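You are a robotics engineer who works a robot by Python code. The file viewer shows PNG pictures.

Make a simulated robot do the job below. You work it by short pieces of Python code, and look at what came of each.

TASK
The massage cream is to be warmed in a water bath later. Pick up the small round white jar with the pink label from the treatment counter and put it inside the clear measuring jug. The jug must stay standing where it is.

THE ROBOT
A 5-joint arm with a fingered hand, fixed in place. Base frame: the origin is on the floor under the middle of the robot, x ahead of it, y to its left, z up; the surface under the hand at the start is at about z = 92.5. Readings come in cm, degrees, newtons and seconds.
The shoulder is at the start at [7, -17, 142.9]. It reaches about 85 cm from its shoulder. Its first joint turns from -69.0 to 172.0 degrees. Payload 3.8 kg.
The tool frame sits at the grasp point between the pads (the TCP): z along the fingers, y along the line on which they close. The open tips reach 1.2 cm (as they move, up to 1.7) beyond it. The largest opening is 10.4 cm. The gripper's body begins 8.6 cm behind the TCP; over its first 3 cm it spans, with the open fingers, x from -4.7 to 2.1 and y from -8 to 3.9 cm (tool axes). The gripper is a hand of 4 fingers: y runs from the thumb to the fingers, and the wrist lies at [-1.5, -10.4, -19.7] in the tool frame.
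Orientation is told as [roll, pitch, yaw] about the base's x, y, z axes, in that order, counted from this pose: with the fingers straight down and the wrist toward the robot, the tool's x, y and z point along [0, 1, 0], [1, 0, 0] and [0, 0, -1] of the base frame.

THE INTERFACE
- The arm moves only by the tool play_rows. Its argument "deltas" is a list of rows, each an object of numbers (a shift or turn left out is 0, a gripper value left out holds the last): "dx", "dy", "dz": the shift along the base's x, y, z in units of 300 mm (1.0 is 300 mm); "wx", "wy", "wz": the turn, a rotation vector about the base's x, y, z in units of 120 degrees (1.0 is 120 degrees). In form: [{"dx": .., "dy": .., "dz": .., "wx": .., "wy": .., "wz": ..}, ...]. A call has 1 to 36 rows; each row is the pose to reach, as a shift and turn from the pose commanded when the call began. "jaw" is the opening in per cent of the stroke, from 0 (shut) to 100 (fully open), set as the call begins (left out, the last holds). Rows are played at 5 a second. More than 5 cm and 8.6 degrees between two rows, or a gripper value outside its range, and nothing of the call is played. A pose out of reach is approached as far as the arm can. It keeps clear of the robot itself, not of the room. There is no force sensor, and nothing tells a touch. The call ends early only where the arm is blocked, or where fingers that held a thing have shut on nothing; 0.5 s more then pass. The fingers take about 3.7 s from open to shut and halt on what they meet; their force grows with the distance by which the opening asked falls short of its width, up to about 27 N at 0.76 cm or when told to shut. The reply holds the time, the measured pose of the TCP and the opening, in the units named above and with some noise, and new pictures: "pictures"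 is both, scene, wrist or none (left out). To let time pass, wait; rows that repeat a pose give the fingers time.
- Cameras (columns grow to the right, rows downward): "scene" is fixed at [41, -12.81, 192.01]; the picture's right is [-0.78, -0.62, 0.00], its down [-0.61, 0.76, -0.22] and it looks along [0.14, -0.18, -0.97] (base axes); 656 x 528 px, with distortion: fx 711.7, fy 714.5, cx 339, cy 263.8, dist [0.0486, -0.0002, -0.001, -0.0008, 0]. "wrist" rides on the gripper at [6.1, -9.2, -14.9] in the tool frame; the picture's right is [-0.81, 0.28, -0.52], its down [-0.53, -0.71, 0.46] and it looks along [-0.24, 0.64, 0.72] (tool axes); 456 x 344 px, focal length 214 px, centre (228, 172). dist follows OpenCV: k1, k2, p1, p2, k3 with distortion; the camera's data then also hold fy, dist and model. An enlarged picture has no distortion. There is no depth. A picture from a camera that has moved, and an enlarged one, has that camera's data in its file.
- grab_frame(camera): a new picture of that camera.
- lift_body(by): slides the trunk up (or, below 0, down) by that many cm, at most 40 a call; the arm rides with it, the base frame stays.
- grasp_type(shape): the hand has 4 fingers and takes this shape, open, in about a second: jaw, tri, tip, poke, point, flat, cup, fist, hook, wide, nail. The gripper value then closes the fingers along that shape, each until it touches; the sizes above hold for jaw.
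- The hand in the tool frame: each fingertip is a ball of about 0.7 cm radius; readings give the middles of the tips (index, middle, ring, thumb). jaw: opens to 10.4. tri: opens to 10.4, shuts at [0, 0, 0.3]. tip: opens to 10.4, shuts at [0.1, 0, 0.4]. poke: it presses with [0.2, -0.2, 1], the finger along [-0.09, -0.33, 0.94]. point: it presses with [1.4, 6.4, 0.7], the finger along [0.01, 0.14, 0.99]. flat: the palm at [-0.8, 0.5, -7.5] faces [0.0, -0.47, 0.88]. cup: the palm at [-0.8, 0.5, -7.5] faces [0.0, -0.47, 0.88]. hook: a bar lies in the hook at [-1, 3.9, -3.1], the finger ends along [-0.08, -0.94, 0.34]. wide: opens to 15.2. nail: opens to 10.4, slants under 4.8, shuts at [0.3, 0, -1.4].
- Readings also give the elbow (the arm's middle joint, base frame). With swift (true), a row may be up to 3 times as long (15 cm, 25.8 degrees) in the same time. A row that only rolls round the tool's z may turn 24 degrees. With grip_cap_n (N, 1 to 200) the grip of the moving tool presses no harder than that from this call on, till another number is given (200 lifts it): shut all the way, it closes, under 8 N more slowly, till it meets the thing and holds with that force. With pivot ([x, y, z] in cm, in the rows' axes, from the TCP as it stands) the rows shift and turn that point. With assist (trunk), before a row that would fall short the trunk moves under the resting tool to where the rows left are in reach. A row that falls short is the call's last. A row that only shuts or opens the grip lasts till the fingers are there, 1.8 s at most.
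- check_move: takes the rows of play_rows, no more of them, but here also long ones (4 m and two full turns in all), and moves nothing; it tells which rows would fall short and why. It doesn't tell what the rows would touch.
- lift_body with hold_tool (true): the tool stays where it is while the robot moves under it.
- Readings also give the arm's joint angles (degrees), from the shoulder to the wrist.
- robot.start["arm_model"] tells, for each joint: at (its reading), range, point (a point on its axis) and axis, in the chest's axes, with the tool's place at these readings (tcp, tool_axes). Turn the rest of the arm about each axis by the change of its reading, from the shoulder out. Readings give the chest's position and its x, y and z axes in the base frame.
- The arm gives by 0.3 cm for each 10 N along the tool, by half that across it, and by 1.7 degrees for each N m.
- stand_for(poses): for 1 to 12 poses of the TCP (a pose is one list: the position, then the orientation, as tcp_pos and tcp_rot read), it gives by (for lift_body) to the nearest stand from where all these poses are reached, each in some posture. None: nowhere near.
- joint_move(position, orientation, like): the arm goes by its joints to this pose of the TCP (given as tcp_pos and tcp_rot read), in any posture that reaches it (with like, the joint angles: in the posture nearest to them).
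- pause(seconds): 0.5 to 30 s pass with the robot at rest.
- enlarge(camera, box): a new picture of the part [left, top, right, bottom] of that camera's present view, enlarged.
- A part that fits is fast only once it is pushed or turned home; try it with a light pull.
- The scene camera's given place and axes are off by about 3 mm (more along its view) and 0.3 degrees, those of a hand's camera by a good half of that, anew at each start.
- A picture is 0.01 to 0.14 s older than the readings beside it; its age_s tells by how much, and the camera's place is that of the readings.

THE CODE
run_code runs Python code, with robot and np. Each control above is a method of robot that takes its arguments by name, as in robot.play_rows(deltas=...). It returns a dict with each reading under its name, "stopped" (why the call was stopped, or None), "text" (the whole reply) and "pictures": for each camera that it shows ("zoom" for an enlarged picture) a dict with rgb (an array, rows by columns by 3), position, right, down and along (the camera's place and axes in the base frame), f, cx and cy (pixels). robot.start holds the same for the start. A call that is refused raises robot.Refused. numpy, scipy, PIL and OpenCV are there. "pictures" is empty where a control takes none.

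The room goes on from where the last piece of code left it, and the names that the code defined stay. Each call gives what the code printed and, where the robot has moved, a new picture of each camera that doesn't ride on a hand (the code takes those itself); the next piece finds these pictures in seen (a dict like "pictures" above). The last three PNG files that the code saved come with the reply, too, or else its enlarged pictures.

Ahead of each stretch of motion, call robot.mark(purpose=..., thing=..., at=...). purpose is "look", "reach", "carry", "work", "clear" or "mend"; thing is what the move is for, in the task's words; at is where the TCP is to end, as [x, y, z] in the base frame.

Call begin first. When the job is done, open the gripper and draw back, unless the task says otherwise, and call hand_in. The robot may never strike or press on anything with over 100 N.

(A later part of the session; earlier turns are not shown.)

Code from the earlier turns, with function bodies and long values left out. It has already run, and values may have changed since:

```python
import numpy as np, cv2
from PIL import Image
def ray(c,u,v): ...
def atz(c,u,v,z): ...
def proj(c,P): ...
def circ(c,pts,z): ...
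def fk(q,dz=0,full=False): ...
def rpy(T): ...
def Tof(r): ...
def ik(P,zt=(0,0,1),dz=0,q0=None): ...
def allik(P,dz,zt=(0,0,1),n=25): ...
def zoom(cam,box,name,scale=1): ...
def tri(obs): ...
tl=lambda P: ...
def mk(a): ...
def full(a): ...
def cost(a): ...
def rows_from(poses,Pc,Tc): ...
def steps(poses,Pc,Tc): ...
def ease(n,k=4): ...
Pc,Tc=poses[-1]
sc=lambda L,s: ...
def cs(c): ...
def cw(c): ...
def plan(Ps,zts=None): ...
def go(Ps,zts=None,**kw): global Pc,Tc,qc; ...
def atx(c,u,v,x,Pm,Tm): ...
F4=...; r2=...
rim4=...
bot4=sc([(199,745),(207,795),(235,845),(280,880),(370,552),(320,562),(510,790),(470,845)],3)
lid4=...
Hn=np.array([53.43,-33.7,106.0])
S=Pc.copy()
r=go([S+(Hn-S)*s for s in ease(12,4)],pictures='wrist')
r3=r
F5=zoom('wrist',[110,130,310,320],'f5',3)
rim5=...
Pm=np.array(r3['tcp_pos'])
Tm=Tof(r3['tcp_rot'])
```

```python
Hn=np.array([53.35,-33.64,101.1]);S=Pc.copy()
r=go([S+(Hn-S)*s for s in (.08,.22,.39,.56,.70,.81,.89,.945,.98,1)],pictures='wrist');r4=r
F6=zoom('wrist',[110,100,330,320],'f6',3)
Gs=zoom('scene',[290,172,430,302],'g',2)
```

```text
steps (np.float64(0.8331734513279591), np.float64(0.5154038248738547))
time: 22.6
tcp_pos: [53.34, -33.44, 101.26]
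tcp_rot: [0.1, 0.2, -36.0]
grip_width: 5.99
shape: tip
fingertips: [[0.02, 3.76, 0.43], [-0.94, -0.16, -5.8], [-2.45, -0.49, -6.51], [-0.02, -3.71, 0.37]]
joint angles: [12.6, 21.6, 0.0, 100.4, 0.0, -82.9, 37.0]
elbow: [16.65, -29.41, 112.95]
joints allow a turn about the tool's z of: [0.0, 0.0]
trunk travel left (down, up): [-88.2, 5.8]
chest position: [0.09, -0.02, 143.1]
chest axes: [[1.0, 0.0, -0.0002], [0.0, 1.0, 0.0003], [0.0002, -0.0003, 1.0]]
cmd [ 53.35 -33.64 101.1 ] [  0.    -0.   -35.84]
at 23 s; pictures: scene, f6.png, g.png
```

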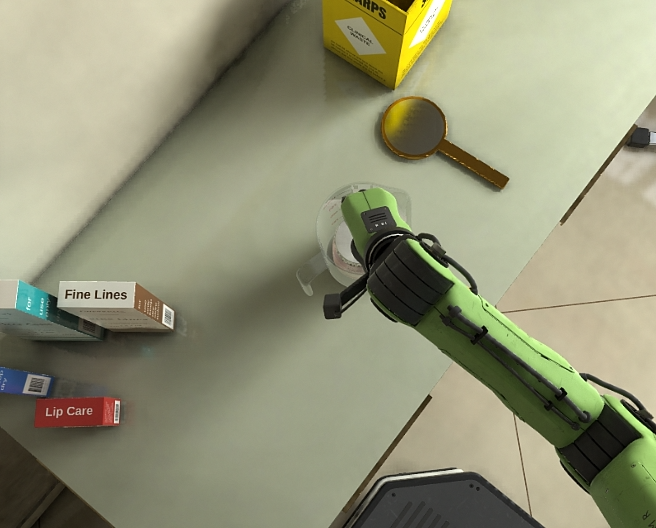

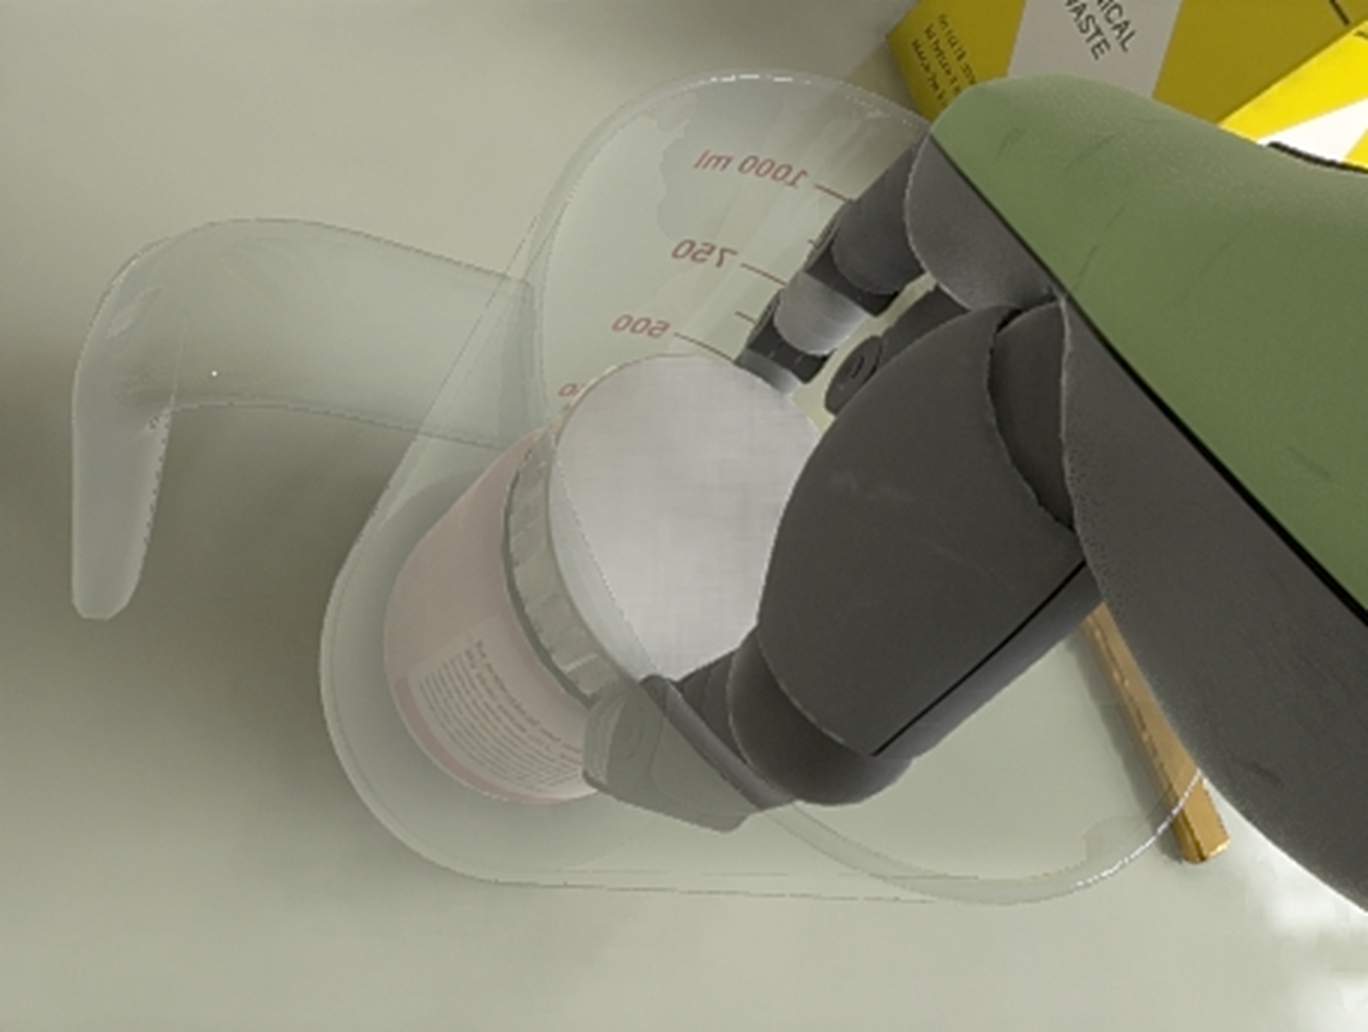

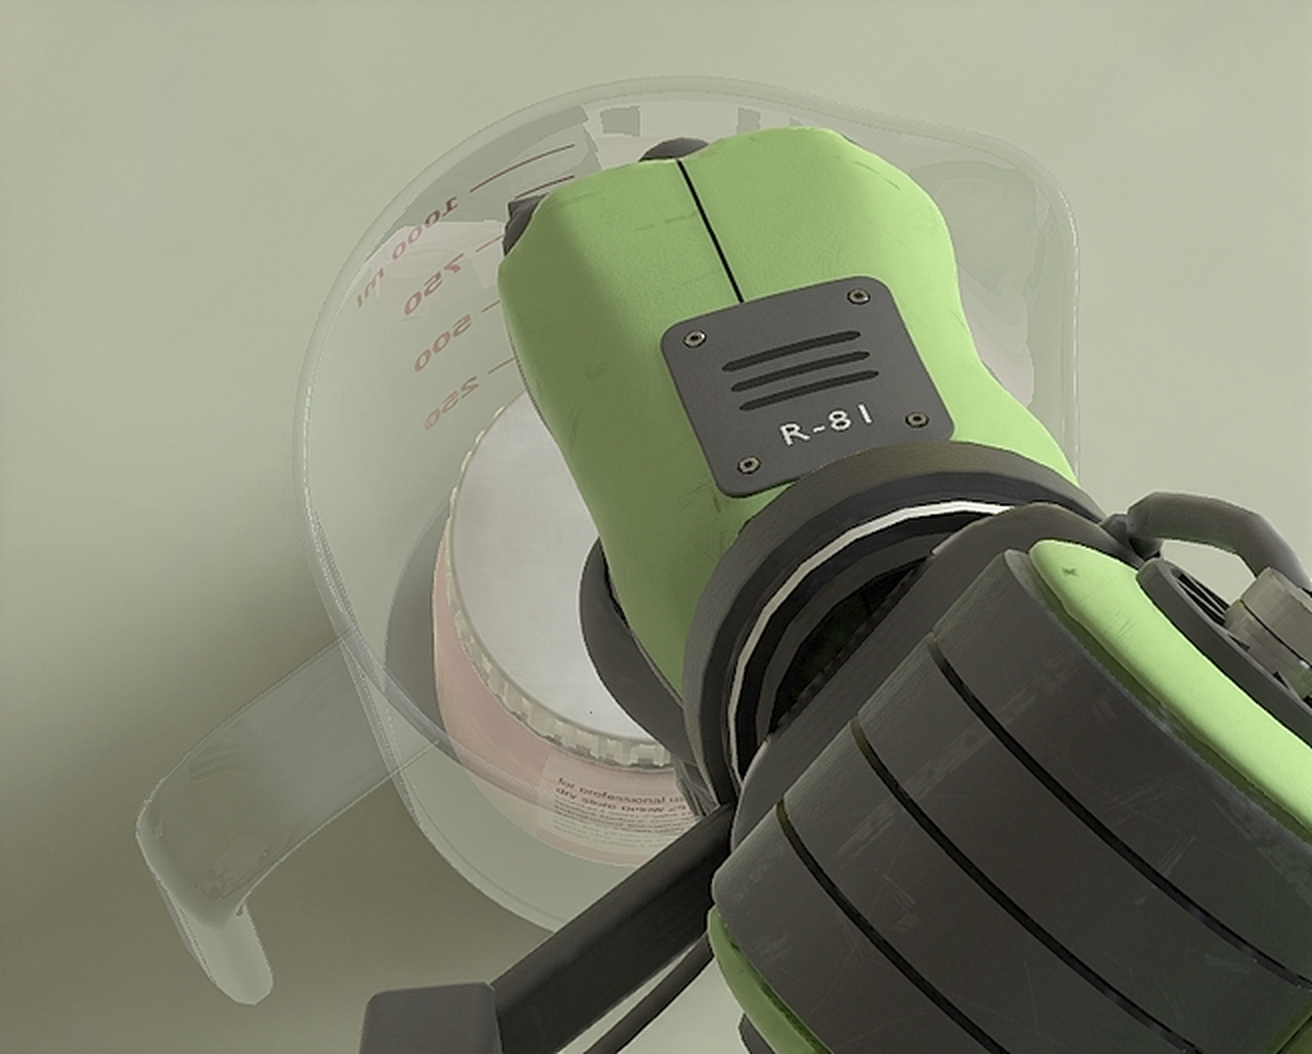

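```python
robot.mark(purpose='clear',thing='small round white jar in the clear measuring jug',at=[53.4,-33.7,116])
r=robot.play_rows(deltas=[{'dz':0}],jaw=68);print(r['text'])
F7=zoom('wrist',[110,100,330,320],'f7',3)
Gs=zoom('scene',[290,172,430,302],'g',2)
```

```text
time: 23.9
tcp_pos: [53.52, -33.59, 101.13]
tcp_rot: [0.1, 0.3, -36.0]
grip_width: 7.35
shape: tip
fingertips: [[-0.01, 4.1, 0.43], [-0.94, -0.16, -5.8], [-2.45, -0.49, -6.51], [0.03, -4.24, 0.32]]
joint angles: [12.7, 21.6, 0.0, 100.1, 0.0, -82.8, 37.0]
elbow: [16.74, -29.8, 113.0]
joints allow a turn about the tool's z of: [0.0, 0.0]
trunk travel left (down, up): [-88.2, 5.8]
chest position: [0.08, -0.04, 143.1]
chest axes: [[1.0, -0.0001, -0.0001], [0.0001, 1.0, 0.0004], [0.0001, -0.0004, 1.0]]
at 24 s; pictures: scene, f7.png, g.png
```

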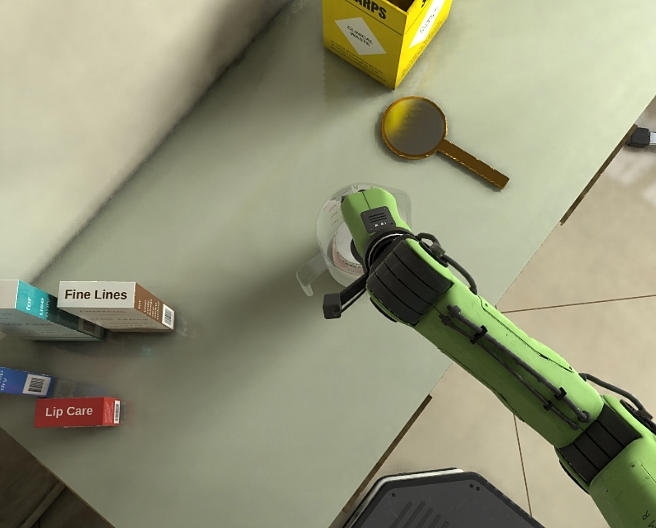

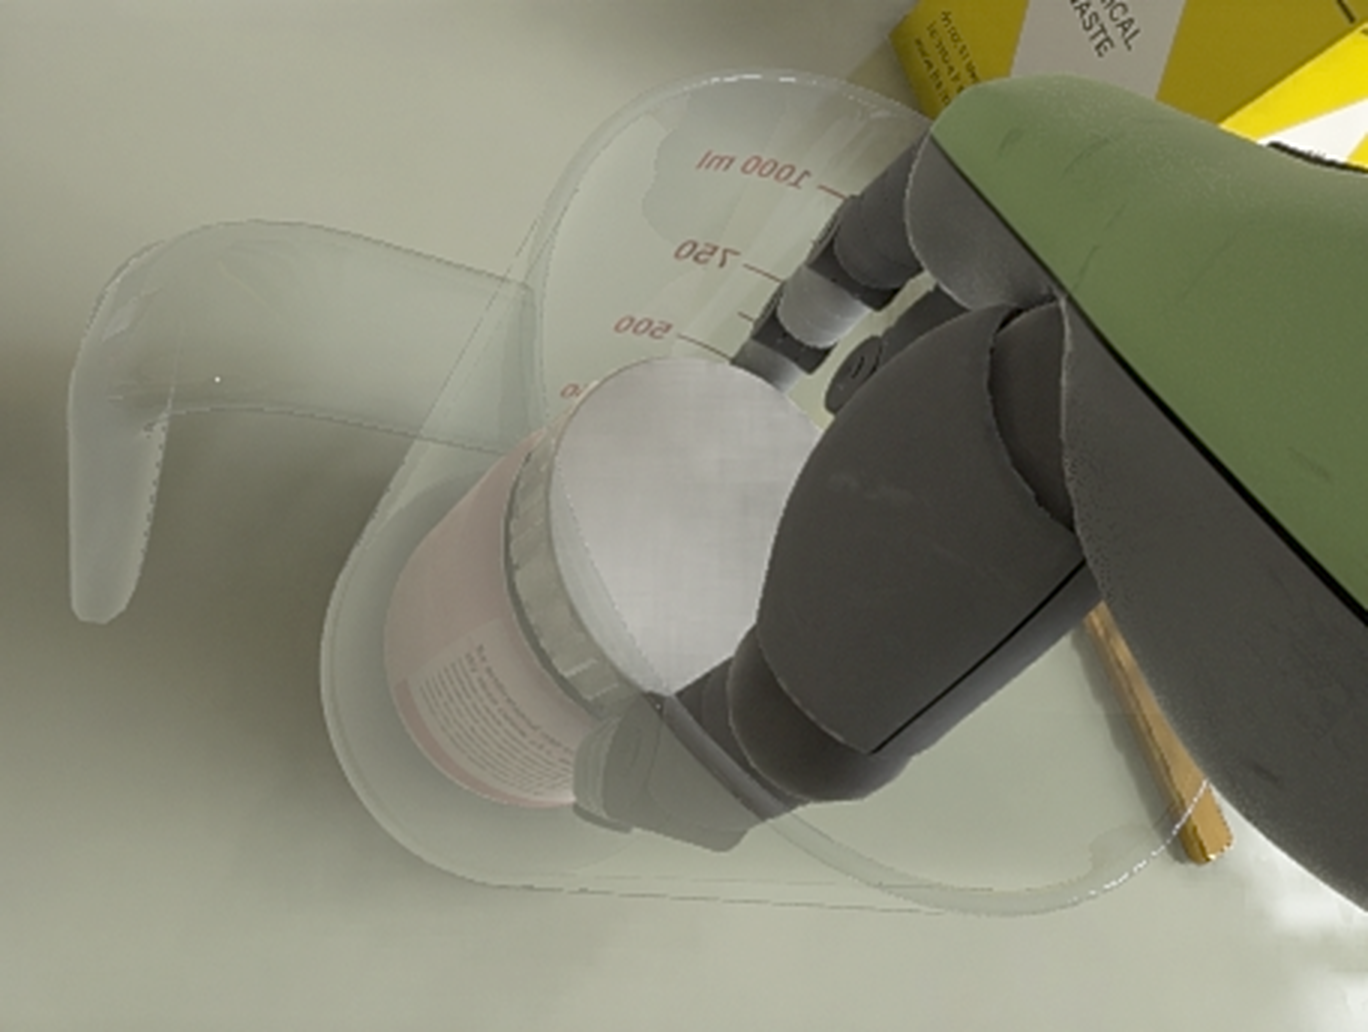

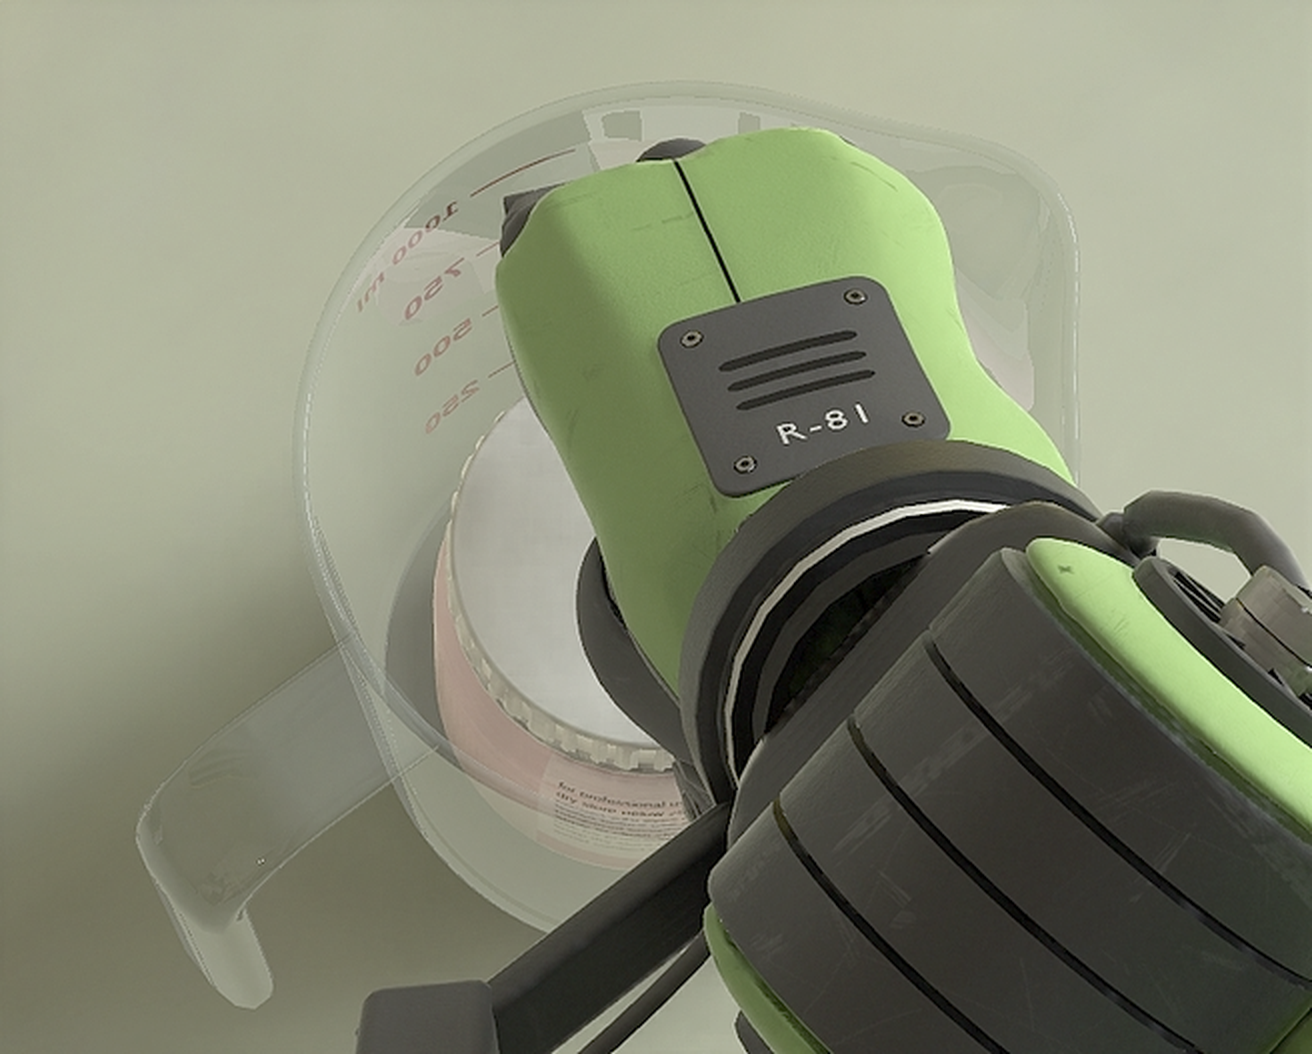

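```python
r=go([[53.42,-33.69,z] for z in (101.4,101.9,102.6,103.5,104.7,106.1,107.5,108.8,109.6)],pictures='wrist')
F8=zoom('wrist',[100,120,320,330],'f8',2.5)
```

```text
steps (np.float64(1.4000000000000625), np.float64(0.8086885914033035))
time: 26.0
tcp_pos: [53.34, -33.57, 109.6]
tcp_rot: [0.3, -0.1, -40.7]
grip_width: 7.14
shape: tip
fingertips: [[0.01, 4.27, 0.39], [-0.91, -0.39, -4.66], [-2.53, -0.75, -5.5], [0.04, -4.43, 0.28]]
joint angles: [19.3, 23.4, 0.0, 108.8, 0.0, -99.0, 38.7]
elbow: [20.17, -30.43, 114.51]
joints allow a turn about the tool's z of: [0.0, 0.0]
trunk travel left (down, up): [-88.2, 5.8]
chest position: [0.07, 0.0, 143.1]
chest axes: [[1.0, 0.0, 0.0], [0.0, 1.0, 0.0001], [0.0, -0.0001, 1.0]]
cmd [ 53.42 -33.69 109.6 ] [  0.    -0.   -40.74]
at 26 s; pictures: scene, f8.png
```

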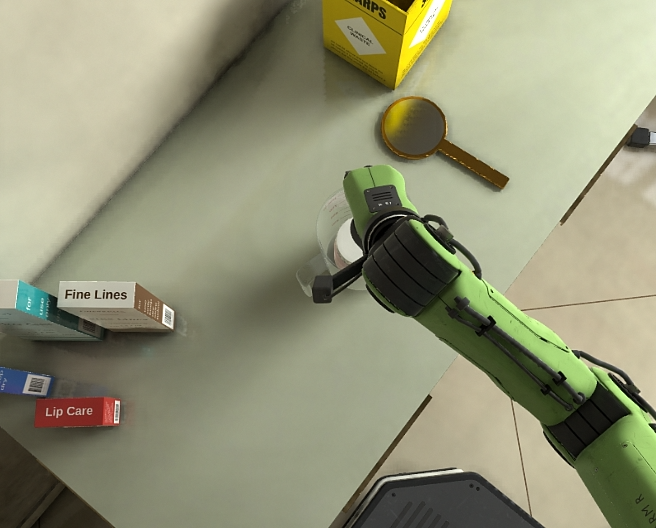

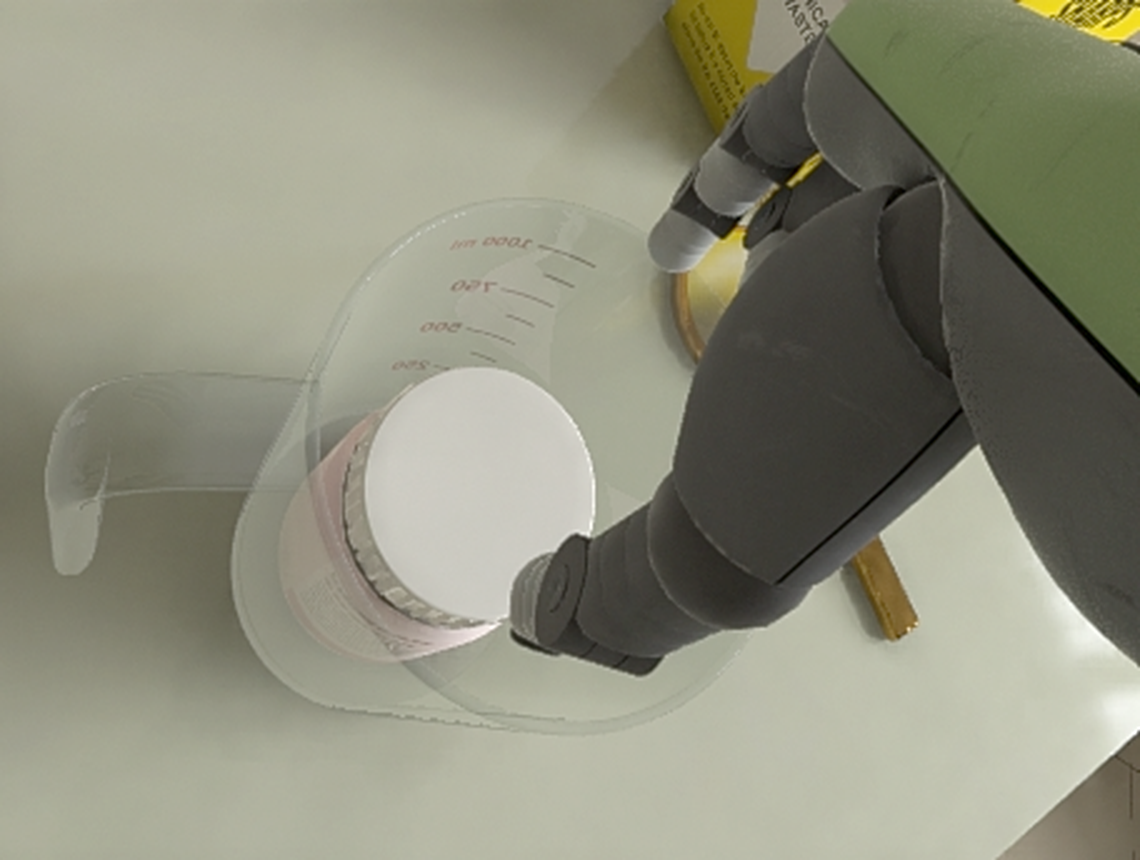

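```python
S=Pc.copy();Hn=np.array([54,-29,121.]);ss=ease(7,3)
robot.mark(purpose='clear',thing='clear measuring jug',at=Hn.tolist())
Ps=[S+(Hn-S)*np.array([s*s,s*s,s]) for s in ss];zts=[(0,-np.sin(np.radians(12*s*s)),np.cos(np.radians(12*s*s))) for s in ss]
r=go(Ps,zts,jaw=100,pictures='wrist')
Image.fromarray(r['pictures']['wrist']['rgb']).resize((1140,860),Image.LANCZOS).save('w9.png')
Gs=zoom('scene',[290,172,430,302],'g',2)
```

```text
steps (np.float64(2.636146429899686), np.float64(5.580509339310576))
time: 27.9
tcp_pos: [53.88, -28.88, 121.19]
tcp_rot: [0.3, -12.2, -26.2]
grip_width: 9.12
shape: tip
fingertips: [[-0.02, 5.78, 0.2], [-0.91, -0.39, -4.66], [-2.53, -0.75, -5.5], [0.05, -5.9, 0.18]]
joint angles: [25.8, 20.4, 0.0, 125.0, 0.0, -105.8, 24.8]
elbow: [23.24, -28.78, 115.61]
joints allow a turn about the tool's z of: [0.0, 0.0]
trunk travel left (down, up): [-88.2, 5.8]
chest position: [0.07, -0.01, 143.1]
chest axes: [[1.0, 0.0, 0.0], [0.0, 1.0, 0.0002], [0.0, -0.0002, 1.0]]
cmd [ 54. -29. 121.] [  0. -12. -26.]
at 29 s; pictures: scene, w9.png, g.png
```

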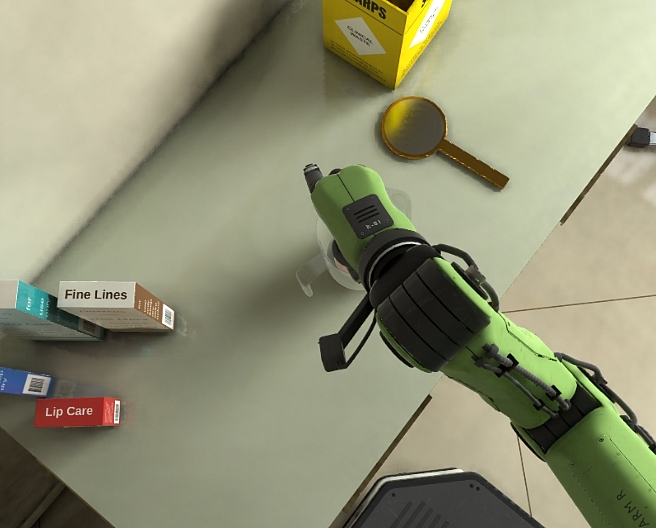

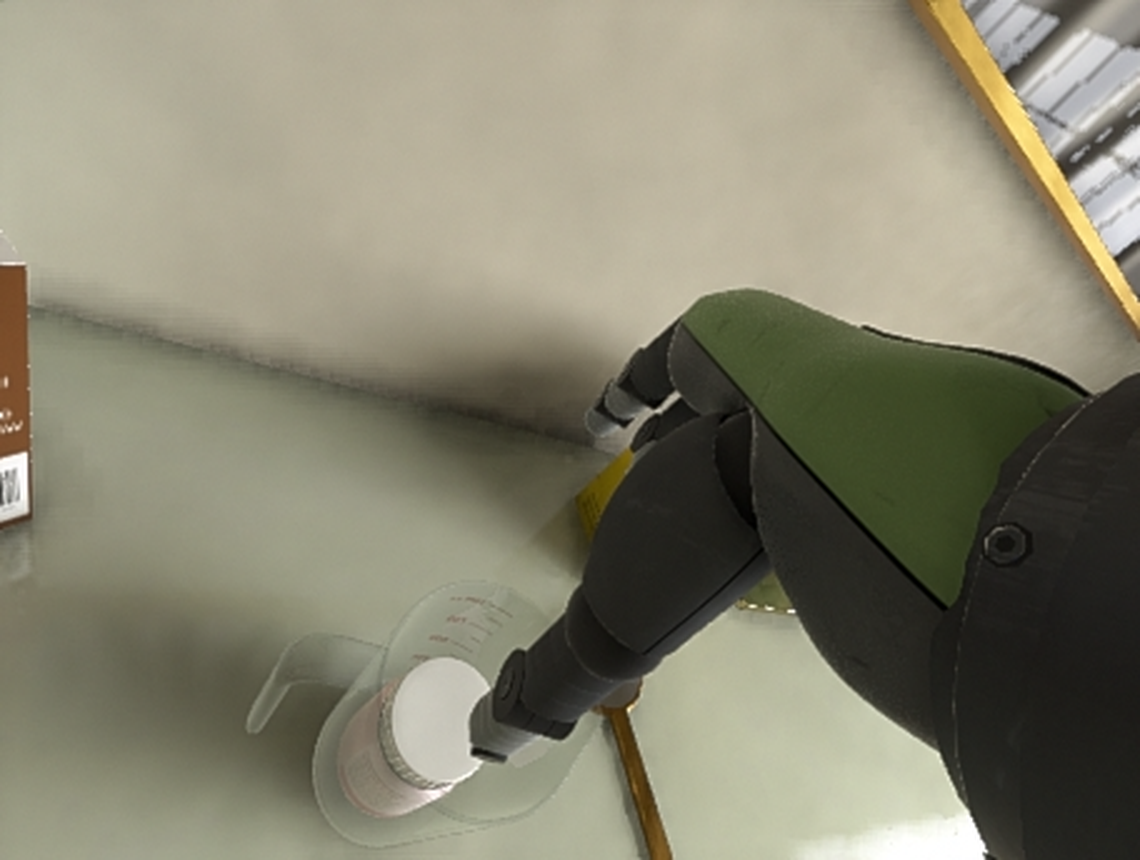

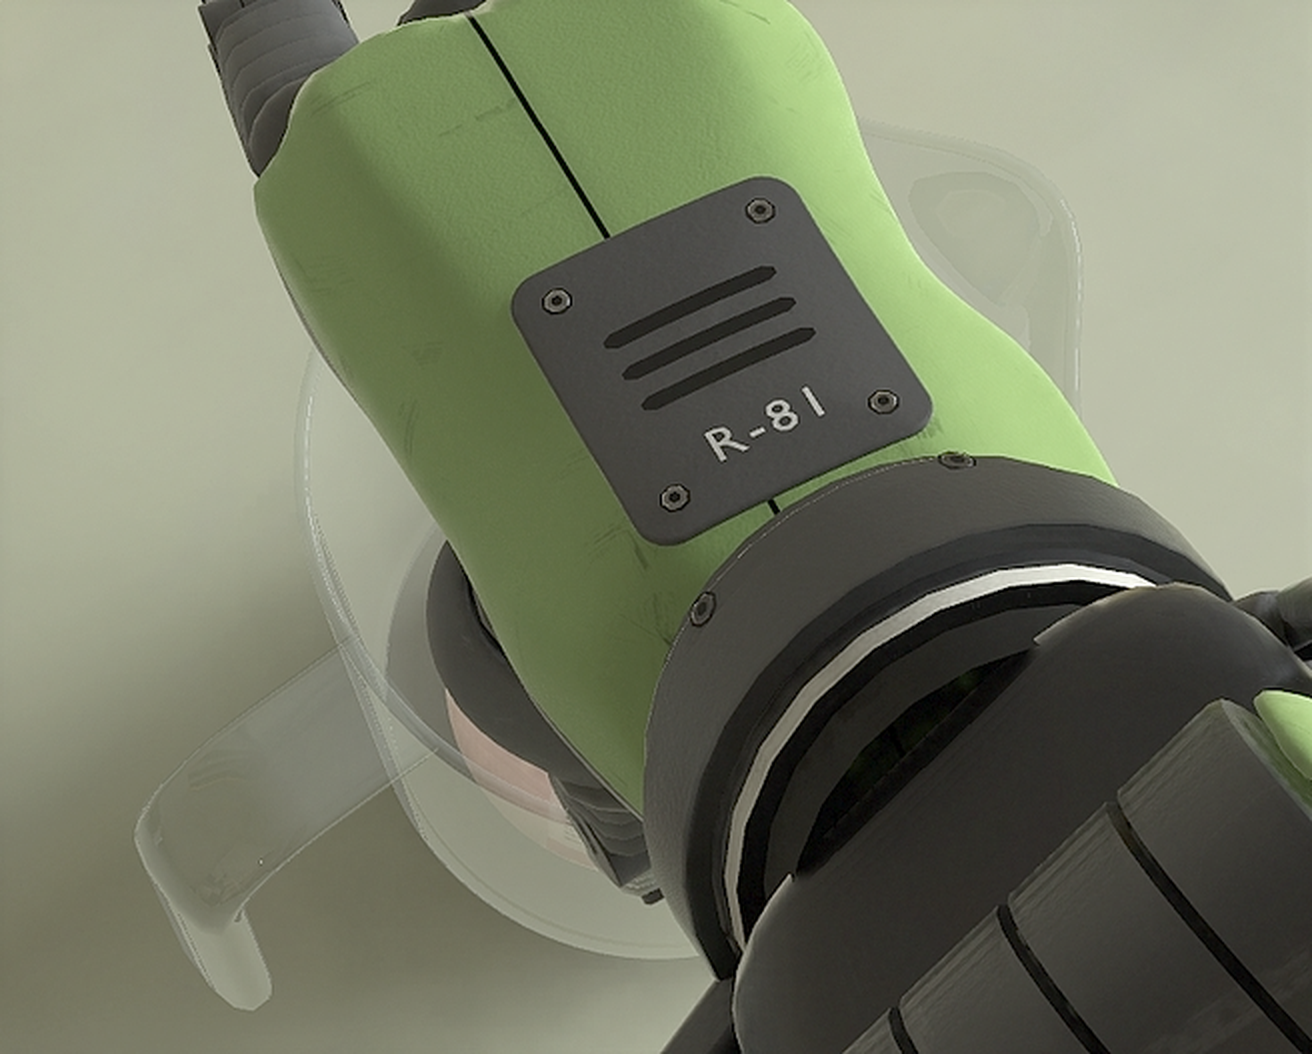

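Request:
hand_in()

```text
Handed in.
```

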